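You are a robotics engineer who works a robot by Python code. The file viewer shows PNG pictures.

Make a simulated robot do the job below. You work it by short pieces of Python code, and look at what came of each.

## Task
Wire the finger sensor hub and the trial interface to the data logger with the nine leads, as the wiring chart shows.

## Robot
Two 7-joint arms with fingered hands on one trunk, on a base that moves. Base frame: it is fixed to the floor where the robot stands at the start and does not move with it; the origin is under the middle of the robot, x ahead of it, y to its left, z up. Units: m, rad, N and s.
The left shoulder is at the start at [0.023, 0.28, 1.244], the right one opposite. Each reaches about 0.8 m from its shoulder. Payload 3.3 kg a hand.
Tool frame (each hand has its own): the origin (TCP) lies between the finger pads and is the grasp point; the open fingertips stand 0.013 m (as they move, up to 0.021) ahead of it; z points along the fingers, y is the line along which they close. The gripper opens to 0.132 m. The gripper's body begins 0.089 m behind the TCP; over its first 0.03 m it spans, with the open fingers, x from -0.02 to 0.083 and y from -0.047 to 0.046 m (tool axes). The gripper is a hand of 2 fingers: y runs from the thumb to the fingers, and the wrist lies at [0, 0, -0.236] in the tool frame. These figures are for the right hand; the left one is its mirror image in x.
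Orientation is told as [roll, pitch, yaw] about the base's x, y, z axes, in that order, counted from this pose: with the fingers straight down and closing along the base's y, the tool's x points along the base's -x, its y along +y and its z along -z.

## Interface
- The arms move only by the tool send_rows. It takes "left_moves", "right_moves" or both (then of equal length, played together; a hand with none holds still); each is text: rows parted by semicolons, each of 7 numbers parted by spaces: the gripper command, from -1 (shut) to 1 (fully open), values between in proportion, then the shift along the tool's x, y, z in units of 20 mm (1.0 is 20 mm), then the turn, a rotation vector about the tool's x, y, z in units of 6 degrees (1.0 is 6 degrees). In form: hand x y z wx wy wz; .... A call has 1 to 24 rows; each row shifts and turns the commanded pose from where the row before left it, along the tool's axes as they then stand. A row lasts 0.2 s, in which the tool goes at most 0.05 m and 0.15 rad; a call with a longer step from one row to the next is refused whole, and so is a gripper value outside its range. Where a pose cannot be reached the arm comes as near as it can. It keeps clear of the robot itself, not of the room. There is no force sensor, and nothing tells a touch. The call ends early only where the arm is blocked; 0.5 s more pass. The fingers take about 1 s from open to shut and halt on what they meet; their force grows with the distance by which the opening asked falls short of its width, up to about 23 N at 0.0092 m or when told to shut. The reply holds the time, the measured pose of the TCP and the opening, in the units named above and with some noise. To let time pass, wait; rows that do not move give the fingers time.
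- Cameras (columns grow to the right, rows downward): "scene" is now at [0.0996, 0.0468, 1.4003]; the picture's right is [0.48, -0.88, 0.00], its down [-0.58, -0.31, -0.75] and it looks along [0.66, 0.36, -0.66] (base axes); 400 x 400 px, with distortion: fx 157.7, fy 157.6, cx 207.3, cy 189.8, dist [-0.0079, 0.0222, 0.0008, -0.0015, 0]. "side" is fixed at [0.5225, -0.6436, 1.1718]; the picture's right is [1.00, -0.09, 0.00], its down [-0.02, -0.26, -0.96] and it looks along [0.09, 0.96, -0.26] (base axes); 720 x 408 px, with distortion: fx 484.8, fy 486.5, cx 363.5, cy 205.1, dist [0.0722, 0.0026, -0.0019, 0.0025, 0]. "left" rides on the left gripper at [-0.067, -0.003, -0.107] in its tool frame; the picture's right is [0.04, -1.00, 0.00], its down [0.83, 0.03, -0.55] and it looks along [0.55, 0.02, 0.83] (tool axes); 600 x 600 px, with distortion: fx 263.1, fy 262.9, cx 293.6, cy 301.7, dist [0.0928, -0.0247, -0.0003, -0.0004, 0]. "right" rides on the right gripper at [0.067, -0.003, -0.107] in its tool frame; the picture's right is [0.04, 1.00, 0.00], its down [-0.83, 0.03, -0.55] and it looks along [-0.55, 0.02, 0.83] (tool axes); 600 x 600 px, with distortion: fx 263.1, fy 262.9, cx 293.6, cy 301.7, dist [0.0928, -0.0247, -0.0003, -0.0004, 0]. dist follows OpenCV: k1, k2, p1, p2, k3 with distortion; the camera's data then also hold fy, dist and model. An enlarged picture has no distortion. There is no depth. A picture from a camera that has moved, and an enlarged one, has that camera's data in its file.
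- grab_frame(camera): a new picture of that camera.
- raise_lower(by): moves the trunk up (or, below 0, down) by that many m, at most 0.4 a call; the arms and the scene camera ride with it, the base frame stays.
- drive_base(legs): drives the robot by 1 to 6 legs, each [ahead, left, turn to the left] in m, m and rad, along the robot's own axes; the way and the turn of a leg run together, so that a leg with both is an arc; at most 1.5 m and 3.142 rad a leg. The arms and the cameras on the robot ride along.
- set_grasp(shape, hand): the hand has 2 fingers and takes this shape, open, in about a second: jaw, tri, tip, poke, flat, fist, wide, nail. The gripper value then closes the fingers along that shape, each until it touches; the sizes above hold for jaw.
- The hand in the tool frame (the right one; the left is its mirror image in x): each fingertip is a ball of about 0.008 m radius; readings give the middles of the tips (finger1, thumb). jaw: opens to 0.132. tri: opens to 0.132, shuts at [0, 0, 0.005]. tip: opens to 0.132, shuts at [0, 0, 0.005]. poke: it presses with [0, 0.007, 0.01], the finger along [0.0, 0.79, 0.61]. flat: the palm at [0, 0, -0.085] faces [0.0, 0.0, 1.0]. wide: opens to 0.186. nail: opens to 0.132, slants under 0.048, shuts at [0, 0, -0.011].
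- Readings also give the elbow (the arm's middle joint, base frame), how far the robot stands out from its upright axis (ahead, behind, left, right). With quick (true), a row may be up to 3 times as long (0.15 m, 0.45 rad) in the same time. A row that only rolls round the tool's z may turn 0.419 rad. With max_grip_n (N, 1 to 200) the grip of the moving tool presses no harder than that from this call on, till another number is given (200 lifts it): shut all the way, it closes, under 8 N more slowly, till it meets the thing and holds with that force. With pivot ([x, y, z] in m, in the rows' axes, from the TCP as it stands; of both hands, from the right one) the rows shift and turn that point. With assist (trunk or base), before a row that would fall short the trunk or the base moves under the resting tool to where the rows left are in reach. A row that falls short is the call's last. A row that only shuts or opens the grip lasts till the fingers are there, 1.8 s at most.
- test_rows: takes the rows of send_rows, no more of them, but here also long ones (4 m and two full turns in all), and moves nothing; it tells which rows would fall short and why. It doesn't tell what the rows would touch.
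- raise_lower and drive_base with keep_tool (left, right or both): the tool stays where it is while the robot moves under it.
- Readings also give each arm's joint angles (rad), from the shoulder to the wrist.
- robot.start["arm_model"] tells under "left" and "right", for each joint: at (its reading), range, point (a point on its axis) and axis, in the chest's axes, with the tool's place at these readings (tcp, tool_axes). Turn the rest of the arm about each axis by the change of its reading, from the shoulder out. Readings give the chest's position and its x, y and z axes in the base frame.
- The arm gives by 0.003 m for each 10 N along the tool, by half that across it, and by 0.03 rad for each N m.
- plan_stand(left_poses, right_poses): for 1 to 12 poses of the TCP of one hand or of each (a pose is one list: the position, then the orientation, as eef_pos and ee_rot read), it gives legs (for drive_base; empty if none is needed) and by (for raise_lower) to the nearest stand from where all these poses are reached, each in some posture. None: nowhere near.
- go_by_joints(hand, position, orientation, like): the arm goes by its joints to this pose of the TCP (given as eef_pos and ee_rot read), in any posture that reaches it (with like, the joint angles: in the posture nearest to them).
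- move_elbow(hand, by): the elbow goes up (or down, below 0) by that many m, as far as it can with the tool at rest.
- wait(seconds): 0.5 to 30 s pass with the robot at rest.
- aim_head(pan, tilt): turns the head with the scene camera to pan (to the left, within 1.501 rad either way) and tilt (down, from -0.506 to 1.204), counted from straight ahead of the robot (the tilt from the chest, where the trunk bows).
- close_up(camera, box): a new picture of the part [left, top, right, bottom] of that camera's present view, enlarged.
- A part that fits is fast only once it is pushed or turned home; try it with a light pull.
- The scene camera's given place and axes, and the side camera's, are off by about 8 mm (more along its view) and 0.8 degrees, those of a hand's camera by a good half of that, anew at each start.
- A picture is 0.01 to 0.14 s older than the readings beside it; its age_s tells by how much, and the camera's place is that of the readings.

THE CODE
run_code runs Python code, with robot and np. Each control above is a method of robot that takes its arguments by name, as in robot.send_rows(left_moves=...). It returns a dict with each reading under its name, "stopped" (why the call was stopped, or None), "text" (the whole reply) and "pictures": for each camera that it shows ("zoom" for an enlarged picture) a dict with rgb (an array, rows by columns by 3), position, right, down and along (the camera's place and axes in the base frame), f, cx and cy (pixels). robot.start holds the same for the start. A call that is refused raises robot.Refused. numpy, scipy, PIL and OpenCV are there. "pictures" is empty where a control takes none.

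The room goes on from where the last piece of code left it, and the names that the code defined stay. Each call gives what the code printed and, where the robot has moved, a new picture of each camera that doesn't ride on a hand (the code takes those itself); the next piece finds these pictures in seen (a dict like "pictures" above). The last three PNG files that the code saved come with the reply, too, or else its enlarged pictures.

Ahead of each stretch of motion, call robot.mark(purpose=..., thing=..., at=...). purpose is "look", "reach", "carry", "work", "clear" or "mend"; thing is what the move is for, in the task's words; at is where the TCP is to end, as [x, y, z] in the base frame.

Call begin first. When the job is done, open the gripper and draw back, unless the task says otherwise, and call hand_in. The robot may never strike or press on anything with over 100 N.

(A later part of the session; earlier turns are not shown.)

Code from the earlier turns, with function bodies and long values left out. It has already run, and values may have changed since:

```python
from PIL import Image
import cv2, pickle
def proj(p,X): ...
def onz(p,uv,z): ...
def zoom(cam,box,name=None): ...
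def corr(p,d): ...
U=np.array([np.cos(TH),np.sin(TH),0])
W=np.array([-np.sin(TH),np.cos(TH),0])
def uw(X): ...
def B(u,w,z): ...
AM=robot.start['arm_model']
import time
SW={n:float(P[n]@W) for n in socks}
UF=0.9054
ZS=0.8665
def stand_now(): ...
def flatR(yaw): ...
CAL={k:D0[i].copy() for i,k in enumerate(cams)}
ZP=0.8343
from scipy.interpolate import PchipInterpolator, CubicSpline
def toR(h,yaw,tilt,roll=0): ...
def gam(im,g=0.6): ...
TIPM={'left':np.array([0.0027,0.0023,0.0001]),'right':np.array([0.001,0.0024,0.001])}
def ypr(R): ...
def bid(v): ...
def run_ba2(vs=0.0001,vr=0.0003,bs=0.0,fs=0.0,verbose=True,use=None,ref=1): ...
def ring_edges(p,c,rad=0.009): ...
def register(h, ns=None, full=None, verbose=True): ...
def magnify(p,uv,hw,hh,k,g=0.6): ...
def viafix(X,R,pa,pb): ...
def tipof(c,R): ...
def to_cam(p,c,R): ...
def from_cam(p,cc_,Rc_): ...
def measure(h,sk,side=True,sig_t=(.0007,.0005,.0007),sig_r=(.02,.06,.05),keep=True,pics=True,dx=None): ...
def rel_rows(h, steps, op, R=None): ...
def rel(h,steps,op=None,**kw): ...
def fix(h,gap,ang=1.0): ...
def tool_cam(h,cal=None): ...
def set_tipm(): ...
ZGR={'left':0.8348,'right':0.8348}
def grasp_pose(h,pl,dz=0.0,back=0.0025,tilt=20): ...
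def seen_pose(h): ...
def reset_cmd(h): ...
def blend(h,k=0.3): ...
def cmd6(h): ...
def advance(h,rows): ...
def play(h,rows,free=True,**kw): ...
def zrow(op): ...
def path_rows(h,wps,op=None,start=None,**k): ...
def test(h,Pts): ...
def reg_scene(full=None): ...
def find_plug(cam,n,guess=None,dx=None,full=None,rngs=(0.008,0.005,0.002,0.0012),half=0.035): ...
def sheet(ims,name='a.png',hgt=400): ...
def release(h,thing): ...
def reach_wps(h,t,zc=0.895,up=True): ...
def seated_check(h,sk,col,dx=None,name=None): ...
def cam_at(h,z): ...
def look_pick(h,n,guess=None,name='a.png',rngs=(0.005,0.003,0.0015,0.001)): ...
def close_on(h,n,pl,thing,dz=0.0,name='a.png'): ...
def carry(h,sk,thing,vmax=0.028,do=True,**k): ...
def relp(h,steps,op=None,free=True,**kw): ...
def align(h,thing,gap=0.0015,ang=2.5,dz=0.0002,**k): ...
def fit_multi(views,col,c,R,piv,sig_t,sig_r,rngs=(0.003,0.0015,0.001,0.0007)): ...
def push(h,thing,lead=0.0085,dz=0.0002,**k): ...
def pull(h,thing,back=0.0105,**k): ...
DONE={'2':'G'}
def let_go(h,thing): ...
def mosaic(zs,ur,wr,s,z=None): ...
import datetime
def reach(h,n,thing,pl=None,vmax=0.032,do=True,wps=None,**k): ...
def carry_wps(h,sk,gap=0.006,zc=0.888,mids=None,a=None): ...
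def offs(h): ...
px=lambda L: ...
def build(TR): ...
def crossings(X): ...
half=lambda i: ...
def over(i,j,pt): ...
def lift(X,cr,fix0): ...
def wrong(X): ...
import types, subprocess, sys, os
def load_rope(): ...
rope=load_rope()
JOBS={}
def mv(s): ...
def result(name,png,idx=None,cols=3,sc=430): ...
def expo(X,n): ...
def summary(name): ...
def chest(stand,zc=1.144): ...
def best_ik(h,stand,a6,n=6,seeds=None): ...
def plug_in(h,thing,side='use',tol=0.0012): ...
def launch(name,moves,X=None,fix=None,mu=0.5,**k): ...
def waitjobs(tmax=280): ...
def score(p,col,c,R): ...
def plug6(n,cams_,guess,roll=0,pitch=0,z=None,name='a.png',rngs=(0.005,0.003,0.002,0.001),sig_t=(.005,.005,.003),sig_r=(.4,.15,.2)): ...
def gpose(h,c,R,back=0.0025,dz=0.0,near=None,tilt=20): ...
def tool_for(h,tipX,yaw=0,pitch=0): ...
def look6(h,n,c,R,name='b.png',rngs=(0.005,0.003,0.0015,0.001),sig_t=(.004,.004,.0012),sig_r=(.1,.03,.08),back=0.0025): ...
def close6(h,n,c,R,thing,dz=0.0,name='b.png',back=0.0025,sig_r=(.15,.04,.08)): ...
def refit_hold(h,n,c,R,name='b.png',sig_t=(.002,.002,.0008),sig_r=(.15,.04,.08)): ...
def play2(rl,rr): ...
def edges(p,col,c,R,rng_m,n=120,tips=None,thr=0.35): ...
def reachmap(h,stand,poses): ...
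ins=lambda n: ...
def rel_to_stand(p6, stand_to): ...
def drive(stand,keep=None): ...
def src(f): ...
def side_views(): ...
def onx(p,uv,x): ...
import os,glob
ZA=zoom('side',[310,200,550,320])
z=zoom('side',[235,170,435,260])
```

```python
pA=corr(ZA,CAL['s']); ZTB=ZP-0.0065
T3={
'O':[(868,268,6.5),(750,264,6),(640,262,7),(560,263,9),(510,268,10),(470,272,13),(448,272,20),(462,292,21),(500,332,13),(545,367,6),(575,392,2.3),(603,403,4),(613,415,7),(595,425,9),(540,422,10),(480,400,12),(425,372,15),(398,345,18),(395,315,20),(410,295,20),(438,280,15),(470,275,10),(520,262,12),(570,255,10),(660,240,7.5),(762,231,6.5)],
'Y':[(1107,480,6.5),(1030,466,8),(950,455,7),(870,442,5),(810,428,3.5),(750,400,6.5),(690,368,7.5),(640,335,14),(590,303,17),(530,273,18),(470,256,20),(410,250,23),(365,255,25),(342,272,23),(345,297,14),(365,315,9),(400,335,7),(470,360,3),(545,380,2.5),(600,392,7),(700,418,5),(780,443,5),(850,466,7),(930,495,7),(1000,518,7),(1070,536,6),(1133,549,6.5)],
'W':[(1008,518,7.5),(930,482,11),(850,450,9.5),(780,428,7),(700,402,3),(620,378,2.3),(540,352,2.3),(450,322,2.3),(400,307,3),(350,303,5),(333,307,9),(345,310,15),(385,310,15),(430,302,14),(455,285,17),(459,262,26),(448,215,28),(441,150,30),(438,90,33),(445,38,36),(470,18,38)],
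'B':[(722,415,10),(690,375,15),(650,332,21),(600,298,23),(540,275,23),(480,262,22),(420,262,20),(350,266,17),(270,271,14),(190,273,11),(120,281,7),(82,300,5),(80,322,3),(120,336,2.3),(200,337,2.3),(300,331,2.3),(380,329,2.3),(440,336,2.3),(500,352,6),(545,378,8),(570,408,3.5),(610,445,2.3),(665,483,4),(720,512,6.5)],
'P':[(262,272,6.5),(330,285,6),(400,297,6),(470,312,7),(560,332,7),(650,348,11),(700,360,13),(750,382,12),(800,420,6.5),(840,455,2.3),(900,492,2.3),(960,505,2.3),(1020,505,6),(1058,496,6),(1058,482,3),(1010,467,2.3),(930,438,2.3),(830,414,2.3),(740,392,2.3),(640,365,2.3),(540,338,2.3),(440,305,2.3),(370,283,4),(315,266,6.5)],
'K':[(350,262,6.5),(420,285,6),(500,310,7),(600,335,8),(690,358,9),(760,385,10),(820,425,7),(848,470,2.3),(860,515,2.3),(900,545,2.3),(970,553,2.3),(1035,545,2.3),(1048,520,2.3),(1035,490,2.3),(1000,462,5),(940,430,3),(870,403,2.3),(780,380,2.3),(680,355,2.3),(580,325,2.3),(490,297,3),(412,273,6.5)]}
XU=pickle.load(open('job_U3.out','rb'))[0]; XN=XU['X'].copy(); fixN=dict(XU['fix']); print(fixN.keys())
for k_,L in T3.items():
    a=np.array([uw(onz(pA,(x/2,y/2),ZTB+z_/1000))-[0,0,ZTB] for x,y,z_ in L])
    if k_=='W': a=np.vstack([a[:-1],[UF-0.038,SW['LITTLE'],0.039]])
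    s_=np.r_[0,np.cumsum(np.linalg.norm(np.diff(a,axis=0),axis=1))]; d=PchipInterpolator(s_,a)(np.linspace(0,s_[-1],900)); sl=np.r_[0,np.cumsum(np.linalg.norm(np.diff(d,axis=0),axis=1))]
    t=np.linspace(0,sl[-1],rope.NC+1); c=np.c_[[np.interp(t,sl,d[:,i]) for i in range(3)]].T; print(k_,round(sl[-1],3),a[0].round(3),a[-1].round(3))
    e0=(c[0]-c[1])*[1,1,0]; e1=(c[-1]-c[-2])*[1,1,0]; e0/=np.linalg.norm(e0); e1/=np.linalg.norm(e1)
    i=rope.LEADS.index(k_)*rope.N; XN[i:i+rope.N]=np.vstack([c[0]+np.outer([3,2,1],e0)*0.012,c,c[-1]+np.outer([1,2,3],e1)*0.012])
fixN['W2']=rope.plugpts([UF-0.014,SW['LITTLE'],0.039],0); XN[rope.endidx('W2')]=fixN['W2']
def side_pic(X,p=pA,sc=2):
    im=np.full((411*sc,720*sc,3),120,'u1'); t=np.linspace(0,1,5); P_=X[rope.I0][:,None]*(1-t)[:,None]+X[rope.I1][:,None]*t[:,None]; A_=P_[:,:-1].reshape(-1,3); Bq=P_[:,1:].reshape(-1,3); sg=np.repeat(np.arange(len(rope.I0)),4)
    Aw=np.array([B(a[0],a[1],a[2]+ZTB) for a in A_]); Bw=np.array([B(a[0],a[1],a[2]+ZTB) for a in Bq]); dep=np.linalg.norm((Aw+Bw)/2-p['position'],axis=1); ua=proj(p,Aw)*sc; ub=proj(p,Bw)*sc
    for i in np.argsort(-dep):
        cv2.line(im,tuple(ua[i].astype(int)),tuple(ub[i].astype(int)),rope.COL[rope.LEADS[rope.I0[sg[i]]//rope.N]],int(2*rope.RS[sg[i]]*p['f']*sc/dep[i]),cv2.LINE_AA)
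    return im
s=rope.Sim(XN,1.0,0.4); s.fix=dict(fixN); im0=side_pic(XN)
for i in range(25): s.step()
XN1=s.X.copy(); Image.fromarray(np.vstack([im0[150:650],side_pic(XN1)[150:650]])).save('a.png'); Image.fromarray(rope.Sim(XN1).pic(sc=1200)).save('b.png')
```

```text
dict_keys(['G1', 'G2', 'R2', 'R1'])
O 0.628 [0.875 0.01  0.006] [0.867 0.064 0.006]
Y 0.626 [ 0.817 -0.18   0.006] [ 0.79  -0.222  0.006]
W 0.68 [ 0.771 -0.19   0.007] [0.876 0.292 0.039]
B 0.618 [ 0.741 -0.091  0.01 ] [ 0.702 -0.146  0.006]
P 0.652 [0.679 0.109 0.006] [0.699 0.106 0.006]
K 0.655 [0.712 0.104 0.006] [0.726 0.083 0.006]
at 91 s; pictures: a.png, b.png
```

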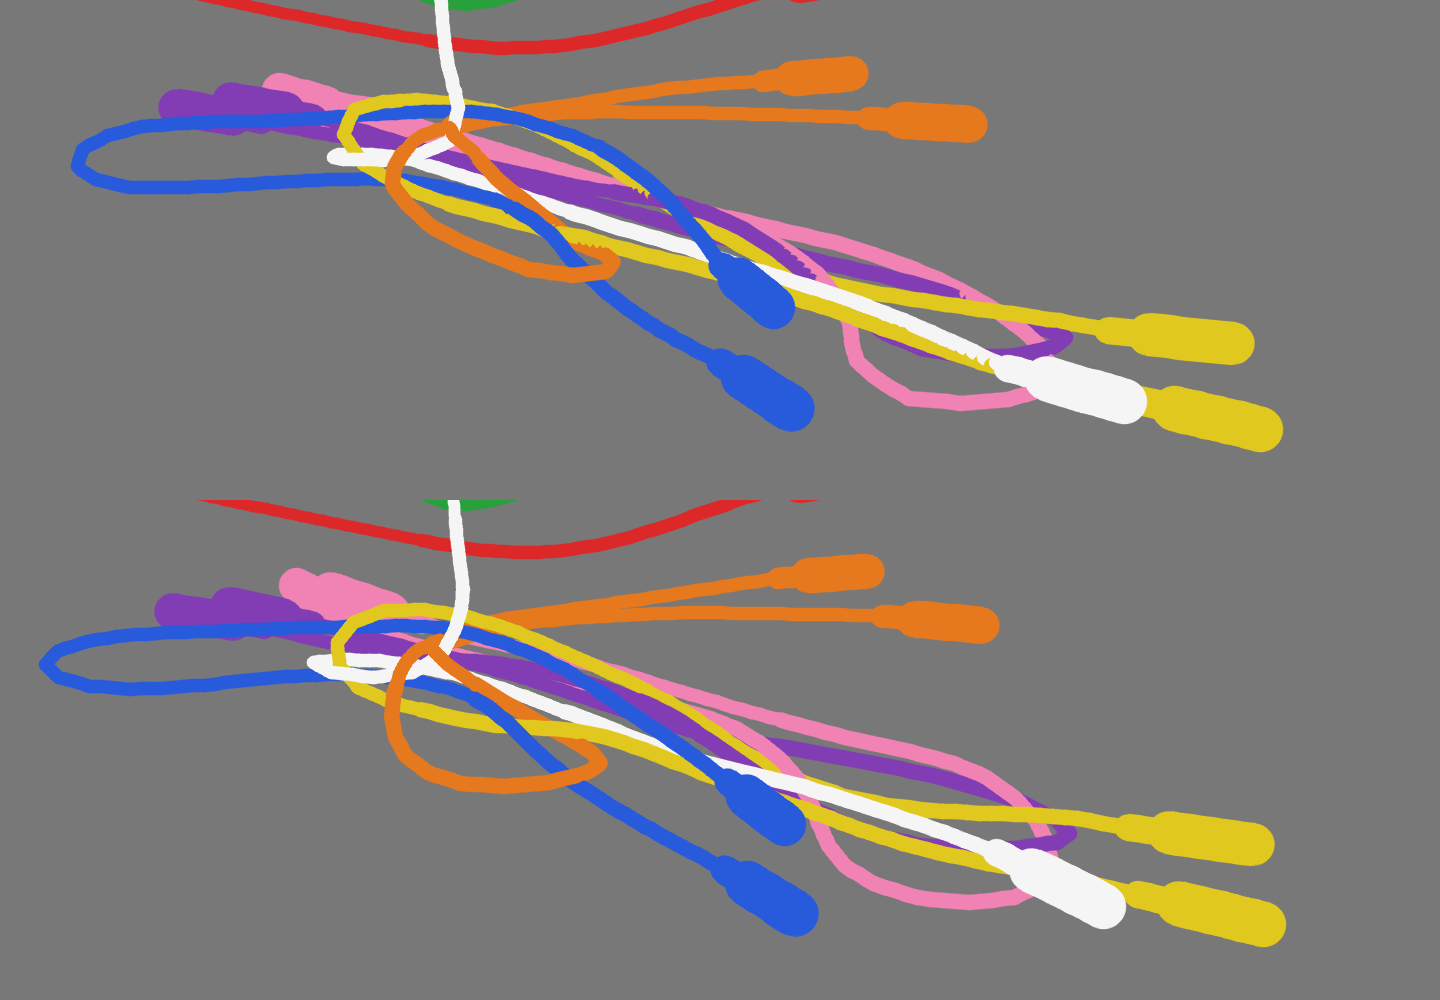

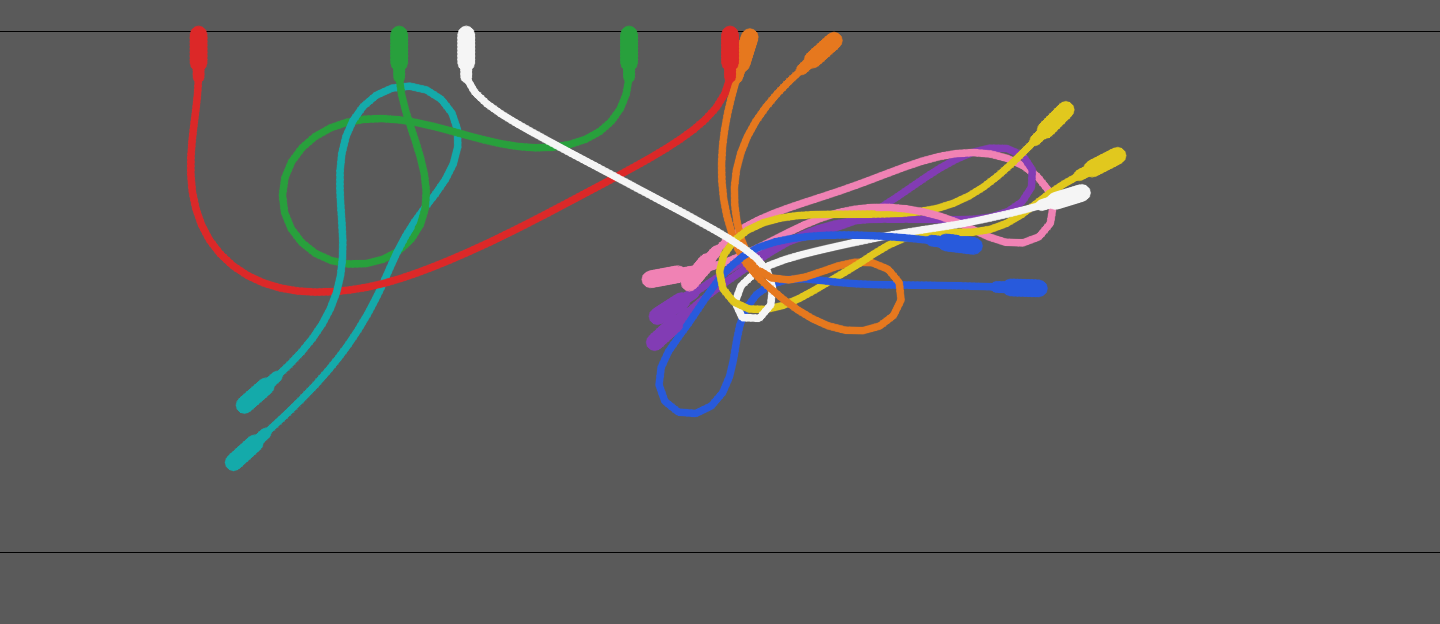

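```python
kw=dict(X=XN1,fix=fixN,mu=1.0,mut=0.4)
launch('N1',mv('O1>INDEX O2>1 B1>9 W1>7 Y1>6 Y2>MIDDLE K2>8 K1>STOP P1>3 P2>FORCE B2>CAMERA'),**kw)
launch('N2',mv('O1>1 B1>9 W1>7 Y1>6 Y2>MIDDLE O2>INDEX K2>8 K1>STOP P1>3 P2>FORCE B2>CAMERA'),**kw)
waitjobs(280)
for n,f_ in (('N1','a.png'),('N2','b.png')): summary(n); result(n,f_,cols=3,sc=470)
```

```text
N1 O1>INDEX[] O0.7 x97 | O2>1[ON fing] O0.3 x93 | B1>9[fing] B0.8 x102 | W1>7[] B0.2 x102 | Y1>6[fing] B0.1 x100 | Y2>MIDDLE[] Y0.6 x106 | K2>8[ON fing] K0.7 x108 | K1>STOP[ON fing] K2.6 x101 | P1>3[fing pit10] K1.1 x120 | P2>FORCE[fing] P1.0 x121 | B2>CAMERA[ON fing z10] B9.2 x117
N1 peak N: O1>INDEX O0.7 | O2>1 O0.3 | B1>9 B0.8 | W1>7 B0.2 | Y1>6 B0.1 | Y2>MIDDLE Y0.6 | K2>8 K0.7 | K1>STOP K2.6 | P1>3 K1.1 | P2>FORCE P1.0 | B2>CAMERA B9.2
  end {'O': 0.9, 'Y': 2.8, 'W': 0.2, 'B': 3.7, 'K': 0.1, 'P': 0.1, 'G': 0.0, 'T': 0.0, 'R': 0.0}
N2 O1>1[] O0.4 x81 | B1>9[fing] B0.5 x74 | W1>7[fing] B0.2 x77 | Y1>6[] B0.1 x81 | Y2>MIDDLE[] Y0.5 x98 | O2>INDEX[ON fing] O1.7 x106 | K2>8[ON fing] K1.7 x104 | K1>STOP[fing] K2.5 x117 | P1>3[fing] K1.4 x129 | P2>FORCE[] K0.4 x130 | B2>CAMERA[fing] B7.4 x147
N2 peak N: O1>1 O0.4 | B1>9 B0.5 | W1>7 B0.2 | Y1>6 B0.1 | Y2>MIDDLE Y0.5 | O2>INDEX O1.7 | K2>8 K1.7 | K1>STOP K2.5 | P1>3 K1.4 | P2>FORCE K0.4 | B2>CAMERA B7.4
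  end {'O': 1.2, 'Y': 4.4, 'W': 0.1, 'B': 5.6, 'K': 0.1, 'P': 0.0, 'G': 0.0, 'T': 0.0, 'R': 0.0}
at 91 s; pictures: a.png, b.png
```

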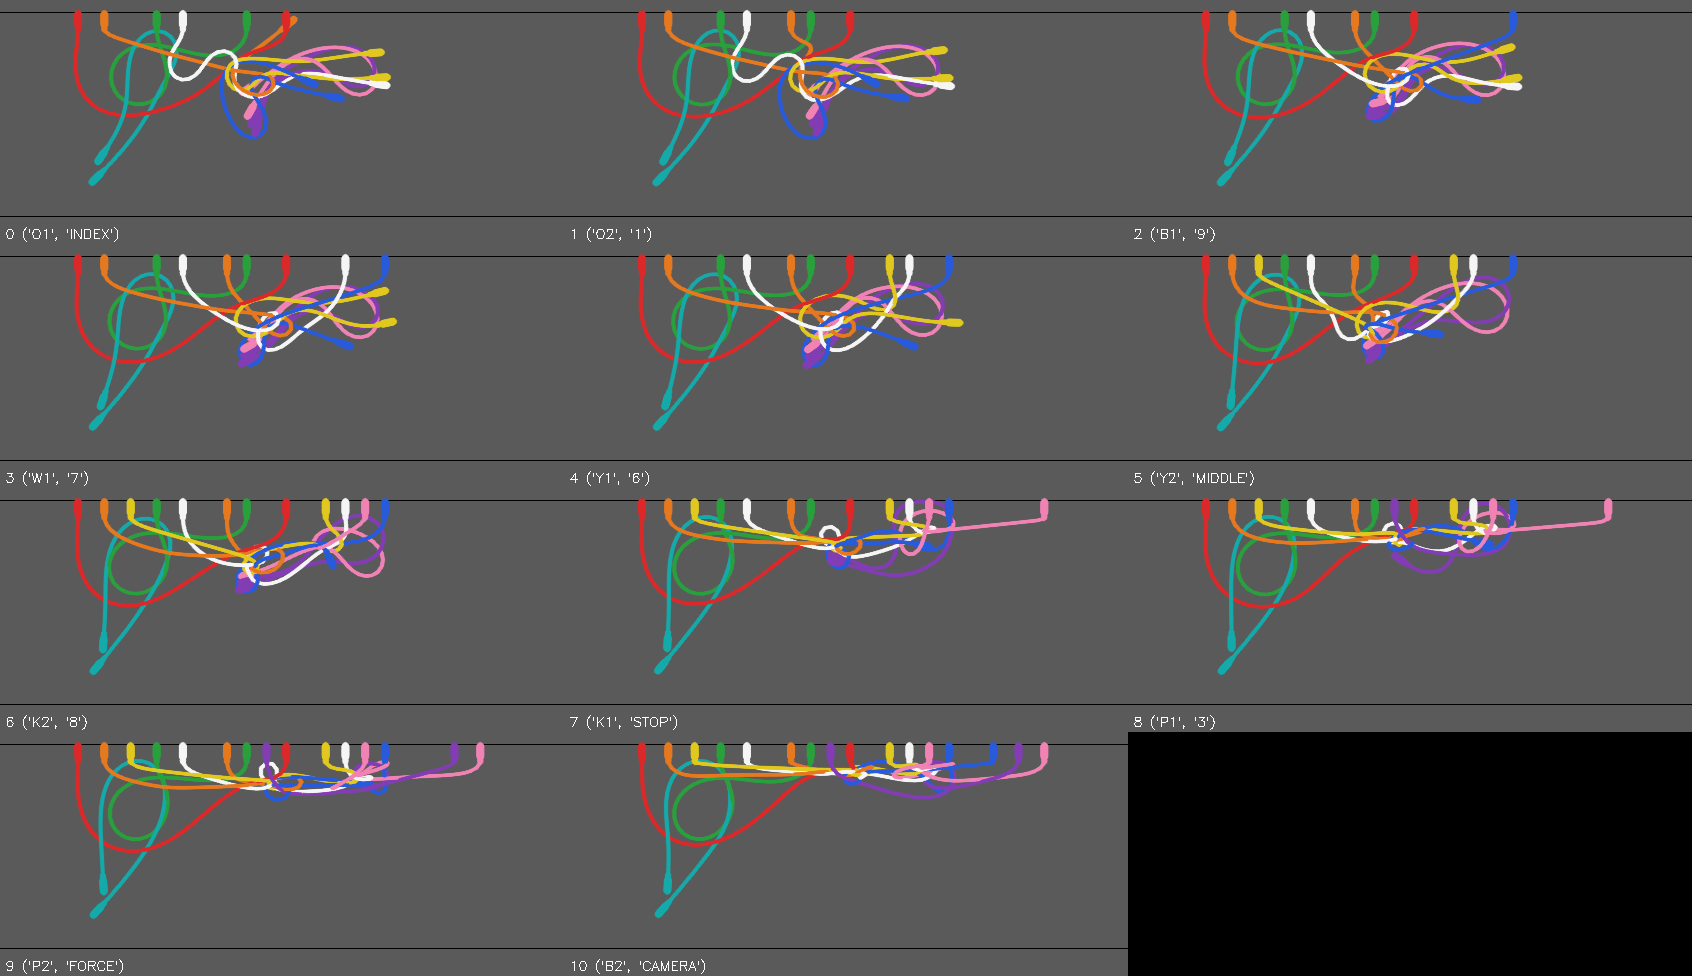

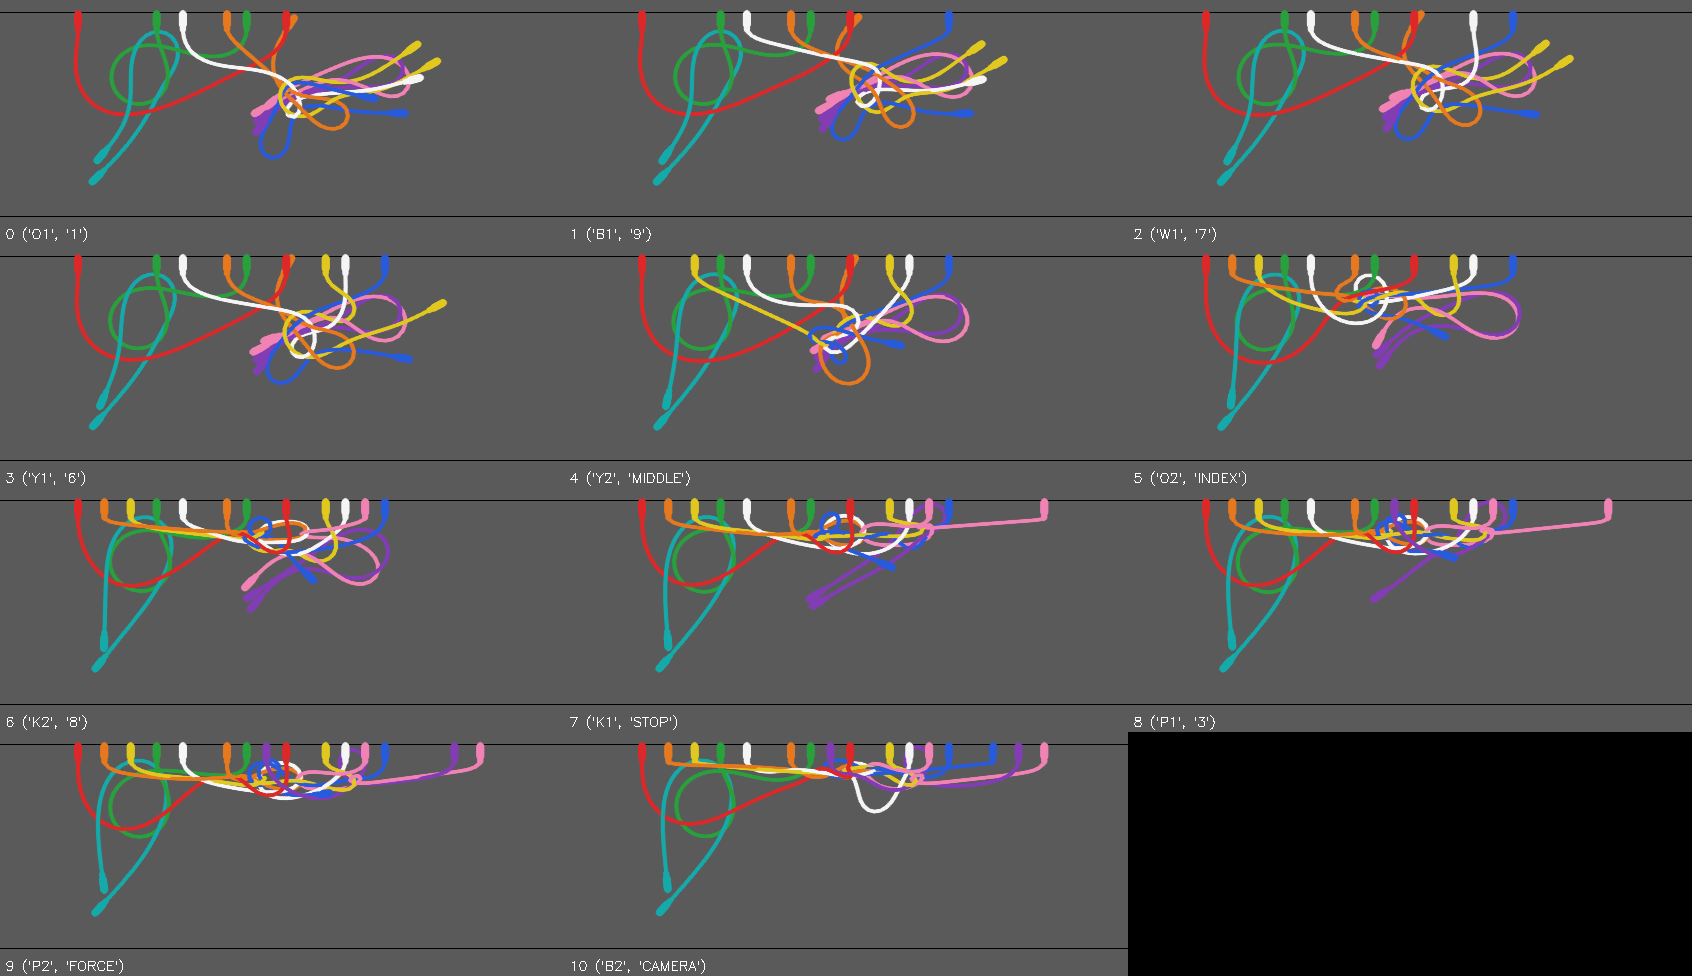

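```python
t_=open('rope.py').read().split("if __name__=='__main__':")[0]
t6=t_.replace("LEADS='OYWBKPGTR'","LEADS='OYWBKP'").replace('range(9)','range(6)').replace('NT=9*N','NT=6*N').replace('],9)','],6)').replace('reshape(9,-1)','reshape(6,-1)').replace('np.zeros(9)','np.zeros(6)')
t6+='''
def margin(s,lim=1.0,rate=0.0006):
    # shorten all leads without friction until one pulls; gives the spare length in mm
    s=pickle.loads(pickle.dumps(s)); L=L0.copy(); cab=np.isclose(L,LS); s.mu=0.03; s.mut=0.05; d=0
    for i in range(25): s.step(2)
    t0=s.tens().max()
    while d<0.12:
        d+=rate; L0[cab]=LS*(1-d/LEN); s.step(2)
        if s.tens().max()>lim: break
    t=s.tens(); L0[:]=L; return d*1000,t0,t
def expo(X,n):
    i=endidx(n); P_=X[i]; c=P_[1]; d=P_[0]-P_[2]; pit=np.degrees(np.arcsin(d[2]/np.linalg.norm(d))); d[2]=0; d/=np.linalg.norm(d); s_=np.array([-d[1],d[0],0])
    t=np.linspace(0,1,4); keep=~np.isin(I0,np.arange(i.min()-3,i.max()+3)); Q=(X[I0[keep]][:,None]*(1-t)[:,None]+X[I1[keep]][:,None]*t[:,None]).reshape(-1,3)-c
    a,b_=Q@d,Q@s_; on=((np.abs(a)<0.016)&(np.abs(b_)<0.008)&(Q[:,2]>0)).any(); fing=((np.abs(a+0.002)<0.010)&(np.abs(b_)<0.028)&(np.abs(b_)>0.006)).any()
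    return ('O' if on else '')+('f' if fing else '')+('z' if c[2]>0.010 else '')
if __name__=='__main__':
    import os,glob
    while True:
        js=sorted(glob.glob('q/*.job'))
        if not js: break
        try: os.rename(js[0],js[0]+'r')
        except OSError: continue
        job=pickle.load(open(js[0]+'r','rb')); s=Sim(job['X'],job['mu'],job.get('mut',0.4)); s.fix=dict(job['fix']); out=[]
        for mv in job['moves']:
            ex=expo(s.X,mv[0]); pk=s.move(*mv,ds=0.002); out.append(dict(mv=mv,X=s.X.copy(),fix=dict(s.fix),peak=pk,end=s.tens(),ex=ex))
        pickle.dump(dict(out=out,margin=margin(s)),open(js[0][:-4]+'.out','wb'))
'''
open('rope6.py','w').write(t6); os.makedirs('q',exist_ok=True)
X6=XN1[:6*rope.N].copy(); fix6={'W2':fixN['W2']}
def enq(name,moves,X=None,fix=None,mu=0.7,**k): pickle.dump(dict(X=X6 if X is None else X,fix=fix6 if fix is None else fix,mu=mu,moves=mv(moves) if isinstance(moves,str) else moves,**k),open('q/%s.job'%name,'wb'))
def workers():
    for i in range(2):
        if JOBS.get('w%d'%i) is None or JOBS['w%d'%i].poll() is not None: JOBS['w%d'%i]=subprocess.Popen([sys.executable,'rope6.py'],env=dict(os.environ,OMP_NUM_THREADS='1',OPENBLAS_NUM_THREADS='1'),stderr=open('q/err%d'%i,'w'))
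def table(pre='',top=100):
    R_=[]
    for f in sorted(glob.glob('q/%s*.out'%pre)):
        o=pickle.load(open(f,'rb')); m=o['margin']
        R_.append((m[0],'%s spare %3.0f t0 %.1f %s | '%(f[2:-4],m[0],m[1],''.join(k for k,t in zip('OYWBKP',m[2]) if t>0.4))+' '.join('%s>%s%s:%.1f'%(x['mv'][0],x['mv'][1][:3] if isinstance(x['mv'][1],str) else 'park','['+x['ex']+']' if x['ex'] else '',x['peak'].max()) for x in o['out'])))
    for r_ in sorted(R_,reverse=True)[:top]: print(r_[1])
    print(len(R_),'done;',len(glob.glob('q/*.job')),'waiting',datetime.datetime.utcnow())
rg=np.random.default_rng(1); k_=0
for rep in range(5):
  for ya in (0,1):
    for ba in (0,1):
      for oa in (0,1):
        ms=['W1>7']+(['Y1>6','Y2>MIDDLE'] if ya==0 else ['Y2>6','Y1>MIDDLE'])+(['B1>9','B2>CAMERA'] if ba==0 else ['B2>9','B1>CAMERA'])+(['O1>INDEX','O2>1'] if oa==0 else ['O2>INDEX','O1>1'])
        enq('c%03d'%k_,' '.join(rg.permutation(ms))); k_+=1
workers(); time.sleep(270); table(); print(open('q/err0').read())
```

```text
c004 spare 120 t0 0.3 OYB | W1>7[f]:0.1 Y1>MID:2.5 Y2>6:0.8 B1>9[f]:0.5 O2>1[f]:0.2 B2>CAM:0.3 O1>IND:1.0
c002 spare 120 t0 0.1 OYB | B2>9:0.3 W1>7[f]:0.2 Y1>6:0.1 B1>CAM[f]:0.7 O1>IND[Of]:0.5 O2>1:0.3 Y2>MID:0.6
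c001 spare  98 t0 0.3 OWB | Y1>6:0.1 O1>1[Of]:0.3 Y2>MID:0.6 B1>9[f]:0.6 B2>CAM[f]:0.5 O2>IND:0.8 W1>7[f]:0.5
c000 spare  97 t0 0.2 OYB | O1>IND:0.6 W1>7[f]:0.3 Y1>6[f]:0.1 B2>CAM[f]:0.7 Y2>MID:1.6 O2>1:0.3 B1>9[f]:6.2
c003 spare  95 t0 0.4 OYB | Y1>6:0.1 O1>1[Of]:0.3 B2>9:0.3 O2>IND:0.6 W1>7[f]:0.2 Y2>MID[fz]:1.8 B1>CAM[f]:3.0
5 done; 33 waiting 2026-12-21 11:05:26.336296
at 91 s; pictures: none, as the robot has not moved
```

```python
time.sleep(285); print(len(glob.glob('q/*.out')))
```

```text
12
at 91 s; pictures: none, as the robot has not moved
```

```python
time.sleep(285); print(len(glob.glob('q/*.out')))
```

```text
18
at 91 s; pictures: none, as the robot has not moved
```

```python
time.sleep(285); table()
```

```text
c024 spare 120 t0 0.0  | W1>7[f]:0.1 B2>CAM:0.3 B1>9[f]:0.3 Y2>MID:1.3 O1>IND:0.9 O2>1:0.4 Y1>6[f]:0.1
c022 spare 120 t0 0.1  | O1>IND:0.6 Y1>MID[f]:0.6 B1>CAM[f]:0.7 Y2>6[f]:0.2 W1>7:0.1 B2>9:0.3 O2>1:0.2
c021 spare 120 t0 0.2 OB | W1>7[f]:0.1 O2>IND:0.5 Y1>MID:2.5 B2>CAM:0.8 O1>1:0.3 B1>9[Of]:0.7 Y2>6:0.4
c019 spare 120 t0 0.1 OYB | Y1>6:0.1 B1>CAM[f]:0.4 Y2>MID:0.8 B2>9[f]:0.7 O1>1[Of]:0.3 O2>IND:4.6 W1>7[f]:0.9
c018 spare 120 t0 0.3 OB | O1>IND:0.6 Y1>6[f]:0.3 Y2>MID[f]:0.7 B1>CAM[fz]:0.7 O2>1[f]:0.4 W1>7[f]:0.4 B2>9:4.0
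c017 spare 120 t0 0.2 OB | W1>7[f]:0.1 O2>IND:0.5 B1>9[f]:0.7 Y1>6:0.1 O1>1[Of]:0.2 Y2>MID:2.1 B2>CAM[f]:0.9
c016 spare 120 t0 0.1 OB | Y1>6:0.1 Y2>MID:0.6 O1>IND[Of]:0.7 B2>CAM[f]:1.3 W1>7[f]:0.5 B1>9:0.9 O2>1[f]:0.4
c014 spare 120 t0 0.4 YWB | B2>9:0.3 Y1>MID:1.2 Y2>6:0.4 O2>1[f]:0.1 B1>CAM[f]:1.5 O1>IND[f]:4.0 W1>7[f]:0.6
c013 spare 120 t0 0.4 OYB | O2>IND:0.6 W1>7:0.3 O1>1:0.1 B1>9[f]:0.5 Y2>6:0.2 B2>CAM[f]:0.6 Y1>MID[f]:5.3
c010 spare 120 t0 0.1 OYB | B1>CAM[f]:0.7 W1>7[f]:0.1 Y1>6[O]:0.6 Y2>MID:0.4 B2>9:1.2 O1>IND[Of]:1.0 O2>1:0.4
c009 spare 120 t0 0.1  | W1>7[f]:0.1 O1>1:0.3 B2>CAM:0.2 B1>9[f]:0.7 Y2>MID:1.1 Y1>6[f]:0.3 O2>IND:1.1
c008 spare 120 t0 0.3 OYB | B2>CAM:0.3 O2>1:0.1 B1>9[Of]:0.7 W1>7[f]:0.2 O1>IND:0.6 Y1>6[Of]:0.5 Y2>MID:1.1
c007 spare 120 t0 0.1  | W1>7[f]:0.1 O1>1:0.3 B2>9:0.2 O2>IND:0.7 Y2>6:0.3 B1>CAM[f]:1.0 Y1>MID[f]:1.8
c006 spare 120 t0 0.2 YB | O2>1:0.1 B2>9:0.2 Y1>MID:1.9 B1>CAM[f]:1.5 W1>7[f]:0.1 O1>IND:1.5 Y2>6[f]:0.2
c004 spare 120 t0 0.3 OYB | W1>7[f]:0.1 Y1>MID:2.5 Y2>6:0.8 B1>9[f]:0.5 O2>1[f]:0.2 B2>CAM:0.3 O1>IND:1.0
c002 spare 120 t0 0.1 OYB | B2>9:0.3 W1>7[f]:0.2 Y1>6:0.1 B1>CAM[f]:0.7 O1>IND[Of]:0.5 O2>1:0.3 Y2>MID:0.6
c023 spare 111 t0 0.2 OYWB | O1>1:0.3 B2>9:0.3 Y2>6:0.1 O2>IND:0.6 Y1>MID:2.7 W1>7[f]:0.8 B1>CAM[f]:1.2
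c015 spare 104 t0 0.1 OYB | Y2>6:0.1 O1>1[Of]:0.3 O2>IND:0.6 B1>CAM[f]:1.1 B2>9:0.3 Y1>MID[Of]:1.5 W1>7[Of]:1.0
c011 spare 100 t0 0.2 OYB | O2>IND:0.6 W1>7:0.3 B2>9:0.4 Y1>6:0.2 O1>1:0.1 B1>CAM[f]:2.0 Y2>MID[f]:1.4
c012 spare  98 t0 0.2 OYB | Y2>6:0.1 O1>IND[Of]:0.5 B1>9[f]:0.9 O2>1:0.3 Y1>MID:2.1 W1>7[Ofz]:0.9 B2>CAM:1.5
c001 spare  98 t0 0.3 OWB | Y1>6:0.1 O1>1[Of]:0.3 Y2>MID:0.6 B1>9[f]:0.6 B2>CAM[f]:0.5 O2>IND:0.8 W1>7[f]:0.5
c000 spare  97 t0 0.2 OYB | O1>IND:0.6 W1>7[f]:0.3 Y1>6[f]:0.1 B2>CAM[f]:0.7 Y2>MID:1.6 O2>1:0.3 B1>9[f]:6.2
c003 spare  95 t0 0.4 OYB | Y1>6:0.1 O1>1[Of]:0.3 B2>9:0.3 O2>IND:0.6 W1>7[f]:0.2 Y2>MID[fz]:1.8 B1>CAM[f]:3.0
c020 spare  94 t0 0.2 OYB | Y2>6:0.1 W1>7[f]:0.1 B1>9[f]:0.3 O2>1:0.2 B2>CAM:0.2 O1>IND[Of]:0.5 Y1>MID[Of]:2.3
c005 spare  77 t0 0.2 OYB | B1>9[f]:0.3 Y2>6:0.1 Y1>MID:1.8 W1>7[f]:0.4 B2>CAM:1.0 O1>1[Of]:0.2 O2>IND:1.1
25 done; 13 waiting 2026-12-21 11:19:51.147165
at 91 s; pictures: none, as the robot has not moved
```

```python
def finger_pts(h,a6,op):
    # spheres (centre in table frame, radius) along both fingers; right hand: +y = finger
    e=(op-0.027)/2; out=[]
    ch=[[(0,-0.0205-e,0.002,0.0085),(0,-0.029-e*0.9,-0.020,0.0095),(0,-0.0474-e*0.55,-0.0484,0.0115),(0,-0.029,-0.09,0.0115)],[(0,0.0244+e,0.002,0.0085),(0,0.038+e*0.9,-0.016,0.0095),(0,0.047+e*0.55,-0.0474,0.0115),(0,0.030,-0.09,0.0115)]]
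    for c_ in ch:
        c_=np.array(c_)
        for i in range(3): out+= [c_[i]+(c_[i+1]-c_[i])*t for t in np.linspace(0,1,6)]
    out+=[np.array([0.067*(1 if h=='right' else -1),0,-0.112,0.02]),np.array([0,0,-0.115,0.03]),np.array([0,0.02,-0.115,0.028]),np.array([0,-0.02,-0.115,0.028])]
    out=np.array(out); R=toR(h,*a6[3:6]); P_=B(*a6[:3])+out[:,:3]@R.T
    return np.c_[P_@U,P_@W,P_[:,2]],out[:,3]
def boxd(P_,lo,hi): return np.linalg.norm(np.maximum(np.maximum(np.array(lo)-P_,P_-np.array(hi)),0),axis=1)
def clear(h,a6,op,plugs=None):
    P_,r_=finger_pts(h,a6,op); o={'box':(boxd(P_,[UF,-1,0],[1.05,1,0.925])-r_).min()}
    for sk in (plugs if plugs is not None else DONE):
        d=min((boxd(P_,[UF-0.029,SW[sk]-0.0065,ZS-0.0065],[UF,SW[sk]+0.0065,ZS+0.0065])-r_).min(),(boxd(P_,[UF-0.04,SW[sk]-0.004,ZS-0.004],[UF,SW[sk]+0.004,ZS+0.004])-r_).min())
        if d<0.02: o[sk]=d
    return {k:round(float(v)*1000,1) for k,v in o.items()}
print(DONE); print(toR('right',0,20).T@W)
cO1=B(0.8928,-0.0056,ZP); RO1=flatR(np.radians(-45.8))
def gp2(h,c,R,yaw,tilt,back,roll=0,dz=0):
    Rt=toR(h,yaw,tilt,roll); gp=c-back*R[:,0]; a=np.r_[uw(gp-Rt@TIPM[h]),yaw,tilt,roll]; a[2]=ZGR[h]+dz; return a
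for back in (0.004,0.007):
  for yaw in (-46,-38,-30):
    for tilt in (20,30):
        a=gp2('right',cO1,RO1,yaw,tilt,back); print(back,yaw,tilt,clear('right',a,0.022),'up20',clear('right',a+[-0.005,0,0.02,0,0,0],0.022),reachmap('right',stand_now(),[a[:5]]))
table()
```

```text
{'2': 'G', 'RING': 'G', 'THUMB': 'R', '4': 'R', 'LITTLE': 'W'}
[ 0.  1. -0.]
0.004 -46 20 {'box': -6.4, '4': 16.2} up20 {'box': -1.4} [None]
0.004 -46 30 {'box': -2.7, '4': 9.8} up20 {'box': 2.3} [None]
0.004 -38 20 {'box': -0.7, '4': 14.1} up20 {'box': 4.3} [None]
0.004 -38 30 {'box': 1.6, '4': 8.5} up20 {'box': 6.6, '4': 19.0} [None]
0.004 -30 20 {'box': 3.6, '4': 12.9} up20 {'box': 8.6} [None]
0.004 -30 30 {'box': 6.1, '4': 8.1} up20 {'box': 11.1, '4': 18.4} [None]
0.007 -46 20 {'box': -4.3, '4': 14.2} up20 {'box': 0.7} [None]
0.007 -46 30 {'box': -0.6, '4': 7.7} up20 {'box': 4.4, '4': 18.5} [None]
0.007 -38 20 {'box': 1.4, '4': 12.1} up20 {'box': 6.4} [None]
0.007 -38 30 {'box': 3.7, '4': 6.4} up20 {'box': 8.7, '4': 17.3} [None]
0.007 -30 20 {'box': 5.7, '4': 10.9} up20 {'box': 10.7} [None]
0.007 -30 30 {'box': 8.2, '4': 6.0} up20 {'box': 13.2, '4': 16.6} [None]
c026 spare 120 t0 0.2 OB | W1>7[f]:0.1 O2>1:0.2 B1>CAM[f]:0.6 Y1>6[Of]:0.3 Y2>MID:0.4 O1>IND[Of]:1.8 B2>9[f]:1.9
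c024 spare 120 t0 0.0  | W1>7[f]:0.1 B2>CAM:0.3 B1>9[f]:0.3 Y2>MID:1.3 O1>IND:0.9 O2>1:0.4 Y1>6[f]:0.1
c022 spare 120 t0 0.1  | O1>IND:0.6 Y1>MID[f]:0.6 B1>CAM[f]:0.7 Y2>6[f]:0.2 W1>7:0.1 B2>9:0.3 O2>1:0.2
c021 spare 120 t0 0.2 OB | W1>7[f]:0.1 O2>IND:0.5 Y1>MID:2.5 B2>CAM:0.8 O1>1:0.3 B1>9[Of]:0.7 Y2>6:0.4
c019 spare 120 t0 0.1 OYB | Y1>6:0.1 B1>CAM[f]:0.4 Y2>MID:0.8 B2>9[f]:0.7 O1>1[Of]:0.3 O2>IND:4.6 W1>7[f]:0.9
c018 spare 120 t0 0.3 OB | O1>IND:0.6 Y1>6[f]:0.3 Y2>MID[f]:0.7 B1>CAM[fz]:0.7 O2>1[f]:0.4 W1>7[f]:0.4 B2>9:4.0
c017 spare 120 t0 0.2 OB | W1>7[f]:0.1 O2>IND:0.5 B1>9[f]:0.7 Y1>6:0.1 O1>1[Of]:0.2 Y2>MID:2.1 B2>CAM[f]:0.9
c016 spare 120 t0 0.1 OB | Y1>6:0.1 Y2>MID:0.6 O1>IND[Of]:0.7 B2>CAM[f]:1.3 W1>7[f]:0.5 B1>9:0.9 O2>1[f]:0.4
c014 spare 120 t0 0.4 YWB | B2>9:0.3 Y1>MID:1.2 Y2>6:0.4 O2>1[f]:0.1 B1>CAM[f]:1.5 O1>IND[f]:4.0 W1>7[f]:0.6
c013 spare 120 t0 0.4 OYB | O2>IND:0.6 W1>7:0.3 O1>1:0.1 B1>9[f]:0.5 Y2>6:0.2 B2>CAM[f]:0.6 Y1>MID[f]:5.3
c010 spare 120 t0 0.1 OYB | B1>CAM[f]:0.7 W1>7[f]:0.1 Y1>6[O]:0.6 Y2>MID:0.4 B2>9:1.2 O1>IND[Of]:1.0 O2>1:0.4
c009 spare 120 t0 0.1  | W1>7[f]:0.1 O1>1:0.3 B2>CAM:0.2 B1>9[f]:0.7 Y2>MID:1.1 Y1>6[f]:0.3 O2>IND:1.1
c008 spare 120 t0 0.3 OYB | B2>CAM:0.3 O2>1:0.1 B1>9[Of]:0.7 W1>7[f]:0.2 O1>IND:0.6 Y1>6[Of]:0.5 Y2>MID:1.1
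c007 spare 120 t0 0.1  | W1>7[f]:0.1 O1>1:0.3 B2>9:0.2 O2>IND:0.7 Y2>6:0.3 B1>CAM[f]:1.0 Y1>MID[f]:1.8
c006 spare 120 t0 0.2 YB | O2>1:0.1 B2>9:0.2 Y1>MID:1.9 B1>CAM[f]:1.5 W1>7[f]:0.1 O1>IND:1.5 Y2>6[f]:0.2
c004 spare 120 t0 0.3 OYB | W1>7[f]:0.1 Y1>MID:2.5 Y2>6:0.8 B1>9[f]:0.5 O2>1[f]:0.2 B2>CAM:0.3 O1>IND:1.0
c002 spare 120 t0 0.1 OYB | B2>9:0.3 W1>7[f]:0.2 Y1>6:0.1 B1>CAM[f]:0.7 O1>IND[Of]:0.5 O2>1:0.3 Y2>MID:0.6
c023 spare 111 t0 0.2 OYWB | O1>1:0.3 B2>9:0.3 Y2>6:0.1 O2>IND:0.6 Y1>MID:2.7 W1>7[f]:0.8 B1>CAM[f]:1.2
c015 spare 104 t0 0.1 OYB | Y2>6:0.1 O1>1[Of]:0.3 O2>IND:0.6 B1>CAM[f]:1.1 B2>9:0.3 Y1>MID[Of]:1.5 W1>7[Of]:1.0
c011 spare 100 t0 0.2 OYB | O2>IND:0.6 W1>7:0.3 B2>9:0.4 Y1>6:0.2 O1>1:0.1 B1>CAM[f]:2.0 Y2>MID[f]:1.4
c012 spare  98 t0 0.2 OYB | Y2>6:0.1 O1>IND[Of]:0.5 B1>9[f]:0.9 O2>1:0.3 Y1>MID:2.1 W1>7[Ofz]:0.9 B2>CAM:1.5
c001 spare  98 t0 0.3 OWB | Y1>6:0.1 O1>1[Of]:0.3 Y2>MID:0.6 B1>9[f]:0.6 B2>CAM[f]:0.5 O2>IND:0.8 W1>7[f]:0.5
c000 spare  97 t0 0.2 OYB | O1>IND:0.6 W1>7[f]:0.3 Y1>6[f]:0.1 B2>CAM[f]:0.7 Y2>MID:1.6 O2>1:0.3 B1>9[f]:6.2
c003 spare  95 t0 0.4 OYB | Y1>6:0.1 O1>1[Of]:0.3 B2>9:0.3 O2>IND:0.6 W1>7[f]:0.2 Y2>MID[fz]:1.8 B1>CAM[f]:3.0
c020 spare  94 t0 0.2 OYB | Y2>6:0.1 W1>7[f]:0.1 B1>9[f]:0.3 O2>1:0.2 B2>CAM:0.2 O1>IND[Of]:0.5 Y1>MID[Of]:2.3
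c025 spare  77 t0 0.2 OYB | O2>IND:0.6 O1>1:0.3 B1>9[f]:1.3 Y1>6:0.3 B2>CAM[f]:0.5 W1>7[f]:0.2 Y2>MID[fz]:2.1
c005 spare  77 t0 0.2 OYB | B1>9[f]:0.3 Y2>6:0.1 Y1>MID:1.8 W1>7[f]:0.4 B2>CAM:1.0 O1>1[Of]:0.2 O2>IND:1.1
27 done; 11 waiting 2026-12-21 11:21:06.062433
at 91 s; pictures: none, as the robot has not moved
```

```python
G_={'Y1':(0.829,-0.199,-65),'Y2':(0.803,-0.239,-62),'W1':(0.775,-0.212,-88),'B2':(0.702,-0.168,-92)}
ims=[]; PL={'O1':(0.8928,-0.0056,-45.8),'O2':(0.8875,0.0533,-28.5)}
for n,g_ in G_.items():
    r=find_plug('side',n,guess=g_); PL[n]=r[0]; ims.append(r[1])
sheet(ims,'a.png')
c,R=plug6('B1',[('side',None)],(0.732,-0.115,-100),z=ZP+0.001,name='b.png',sig_t=(.008,.008,.001)); PL['B1']=(*uw(c)[:2],ypr(R)[0])
poses={'O1':[0.888,0.0,0.835,-32,22],'O2d':[0.82,0.065,0.835,-5,15],'O2p':[0.85,0.0,0.835,20,20]}
for n in ['Y1','Y2','W1','B1','B2']: poses[n]=[PL[n][0],PL[n][1],0.835,PL[n][2],20]
poses['P1']=[0.667,0.128,0.835,125,20]; poses['K2']=[0.72,0.105,0.835,115,20]
for sk in ['INDEX','MIDDLE','1','3','6','7','9','CAMERA','STOP']: poses[sk]=ins(sk)
print(list(poses))
for sd in [stand_now(),(0.35,0.2,28),(0.35,0.16,20),(0.355,0.08,25),(0.355,0.08,12),(0.35,0.16,8),(0.35,0.2,12)]:
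    print(np.round(sd,3),dict(zip(poses,reachmap('right',sd,list(poses.values())))))
print(AM if not isinstance(AM,dict) else [j['range'] for j in AM['right']['joints']] if 'joints' in AM['right'] else AM['right'])
```

```text
side Y1 [  0.8272  -0.2033 -68.6536] moved [-1.8 -4.3 -3.7] 95 0.1
side Y2 [  0.8006  -0.2437 -62.6157] moved [-2.4 -4.7 -0.6] 97 0.05
side W1 [  0.7739  -0.2167 -89.1565] moved [-1.1 -4.7 -1.2] 112 0.11
side B2 [  0.7006  -0.1729 -94.0838] moved [-1.4 -4.9 -2.1] 110 0.08
B1 [ 0.735  -0.1185  0.8326] dz 1.1 ypr [-102.2   -7.9   -1.6] [146]
['O1', 'O2d', 'O2p', 'Y1', 'Y2', 'W1', 'B1', 'B2', 'P1', 'K2', 'INDEX', 'MIDDLE', '1', '3', '6', '7', '9', 'CAMERA', 'STOP']
[ 0.346  0.265 33.084] {'O1': None, 'O2d': None, 'O2p': 0.18, 'Y1': 0.45, 'Y2': 0.44, 'W1': 0.38, 'B1': None, 'B2': None, 'P1': None, 'K2': 0.05, 'INDEX': 0.22, 'MIDDLE': 0.18, '1': 0.17, '3': 0.1, '6': None, '7': 0.4, '9': 0.55, 'CAMERA': 0.51, 'STOP': 0.6}
[ 0.35  0.2  28.  ] {'O1': 0.1, 'O2d': 0.17, 'O2p': 0.16, 'Y1': None, 'Y2': 0.31, 'W1': None, 'B1': None, 'B2': None, 'P1': 0.06, 'K2': 0.18, 'INDEX': None, 'MIDDLE': 0.09, '1': 0.22, '3': 0.2, '6': 0.1, '7': 0.06, '9': 0.06, 'CAMERA': 0.61, 'STOP': 0.62}
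[ 0.35  0.16 20.  ] {'O1': 0.16, 'O2d': 0.24, 'O2p': 0.25, 'Y1': None, 'Y2': None, 'W1': None, 'B1': None, 'B2': None, 'P1': 0.33, 'K2': 0.38, 'INDEX': None, 'MIDDLE': None, '1': 0.22, '3': 0.24, '6': 0.21, '7': 0.19, '9': 0.15, 'CAMERA': 0.13, 'STOP': 0.17}
[ 0.355  0.08  25.   ] {'O1': 0.15, 'O2d': 0.24, 'O2p': 0.25, 'Y1': 0.04, 'Y2': None, 'W1': None, 'B1': None, 'B2': None, 'P1': 0.43, 'K2': 0.41, 'INDEX': None, 'MIDDLE': None, '1': 0.17, '3': 0.22, '6': 0.21, '7': 0.19, '9': 0.13, 'CAMERA': 0.06, 'STOP': 0.63}
[ 0.355  0.08  12.   ] {'O1': 0.15, 'O2d': 0.25, 'O2p': 0.32, 'Y1': 0.11, 'Y2': 0.09, 'W1': None, 'B1': None, 'B2': None, 'P1': 0.44, 'K2': 0.43, 'INDEX': None, 'MIDDLE': None, '1': None, '3': 0.2, '6': 0.26, '7': 0.26, '9': 0.25, 'CAMERA': 0.23, 'STOP': 0.21}
[0.35 0.16 8.  ] {'O1': 0.18, 'O2d': 0.27, 'O2p': 0.32, 'Y1': 0.1, 'Y2': 0.08, 'W1': 0.06, 'B1': None, 'B2': None, 'P1': 0.43, 'K2': 0.41, 'INDEX': None, 'MIDDLE': None, '1': 0.09, '3': 0.24, '6': 0.27, '7': 0.27, '9': 0.26, 'CAMERA': 0.25, 'STOP': 0.25}
[ 0.35  0.2  12.  ] {'O1': 0.18, 'O2d': 0.26, 'O2p': 0.3, 'Y1': 0.06, 'Y2': None, 'W1': None, 'B1': None, 'B2': None, 'P1': 0.4, 'K2': 0.38, 'INDEX': None, 'MIDDLE': None, '1': 0.23, '3': 0.26, '6': 0.25, '7': 0.24, '9': 0.23, 'CAMERA': 0.22, 'STOP': 0.23}
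{'at': [2.15583, -0.20717, -1.54671, 1.57376, -1.46102, 0.55414, 1.81933], 'range': [[-1.15192, 2.96706], [-0.40143, 2.56563], [-2.56563, 2.56563], [0.03491, 2.51327], [-1.46608, 1.46608], [-2.00713, 2.00713], [-3.00197, 3.00197]], 'point': [[0.0164, -0.2168, 0.0005], [0.0164, -0.2829, 0.0003], [0.0875, -0.265, 0.0478], [0.2483, -0.1956, 0.1559], [0.2343, 0.0039, 0.1527], [0.2716, 0.0133, 0.0933], [0.2727, 0.0135, 0.0383]], 'axis': [[0.0, -1.0, -0.0021], [0.5546, 0.0018, -0.8321], [0.8143, 0.2046, 0.5432], [-0.5503, -0.0254, 0.8346], [0.8138, 0.2075, 0.5429], [-0.2461, 0.9692, -0.0015], [0.0195, 0.0034, -0.9998]], 'slides': [False, False, False, False, False, False, False], 'tcp': [0.2762, 0.0141, -0.143], 'tool_axes': [[-0.9998, -0.0001, -0.0195], [-0.0001, 1.0, 0.0034], [0.0195, 0.0034, -0.9998]]}
at 91 s; pictures: b.png
```

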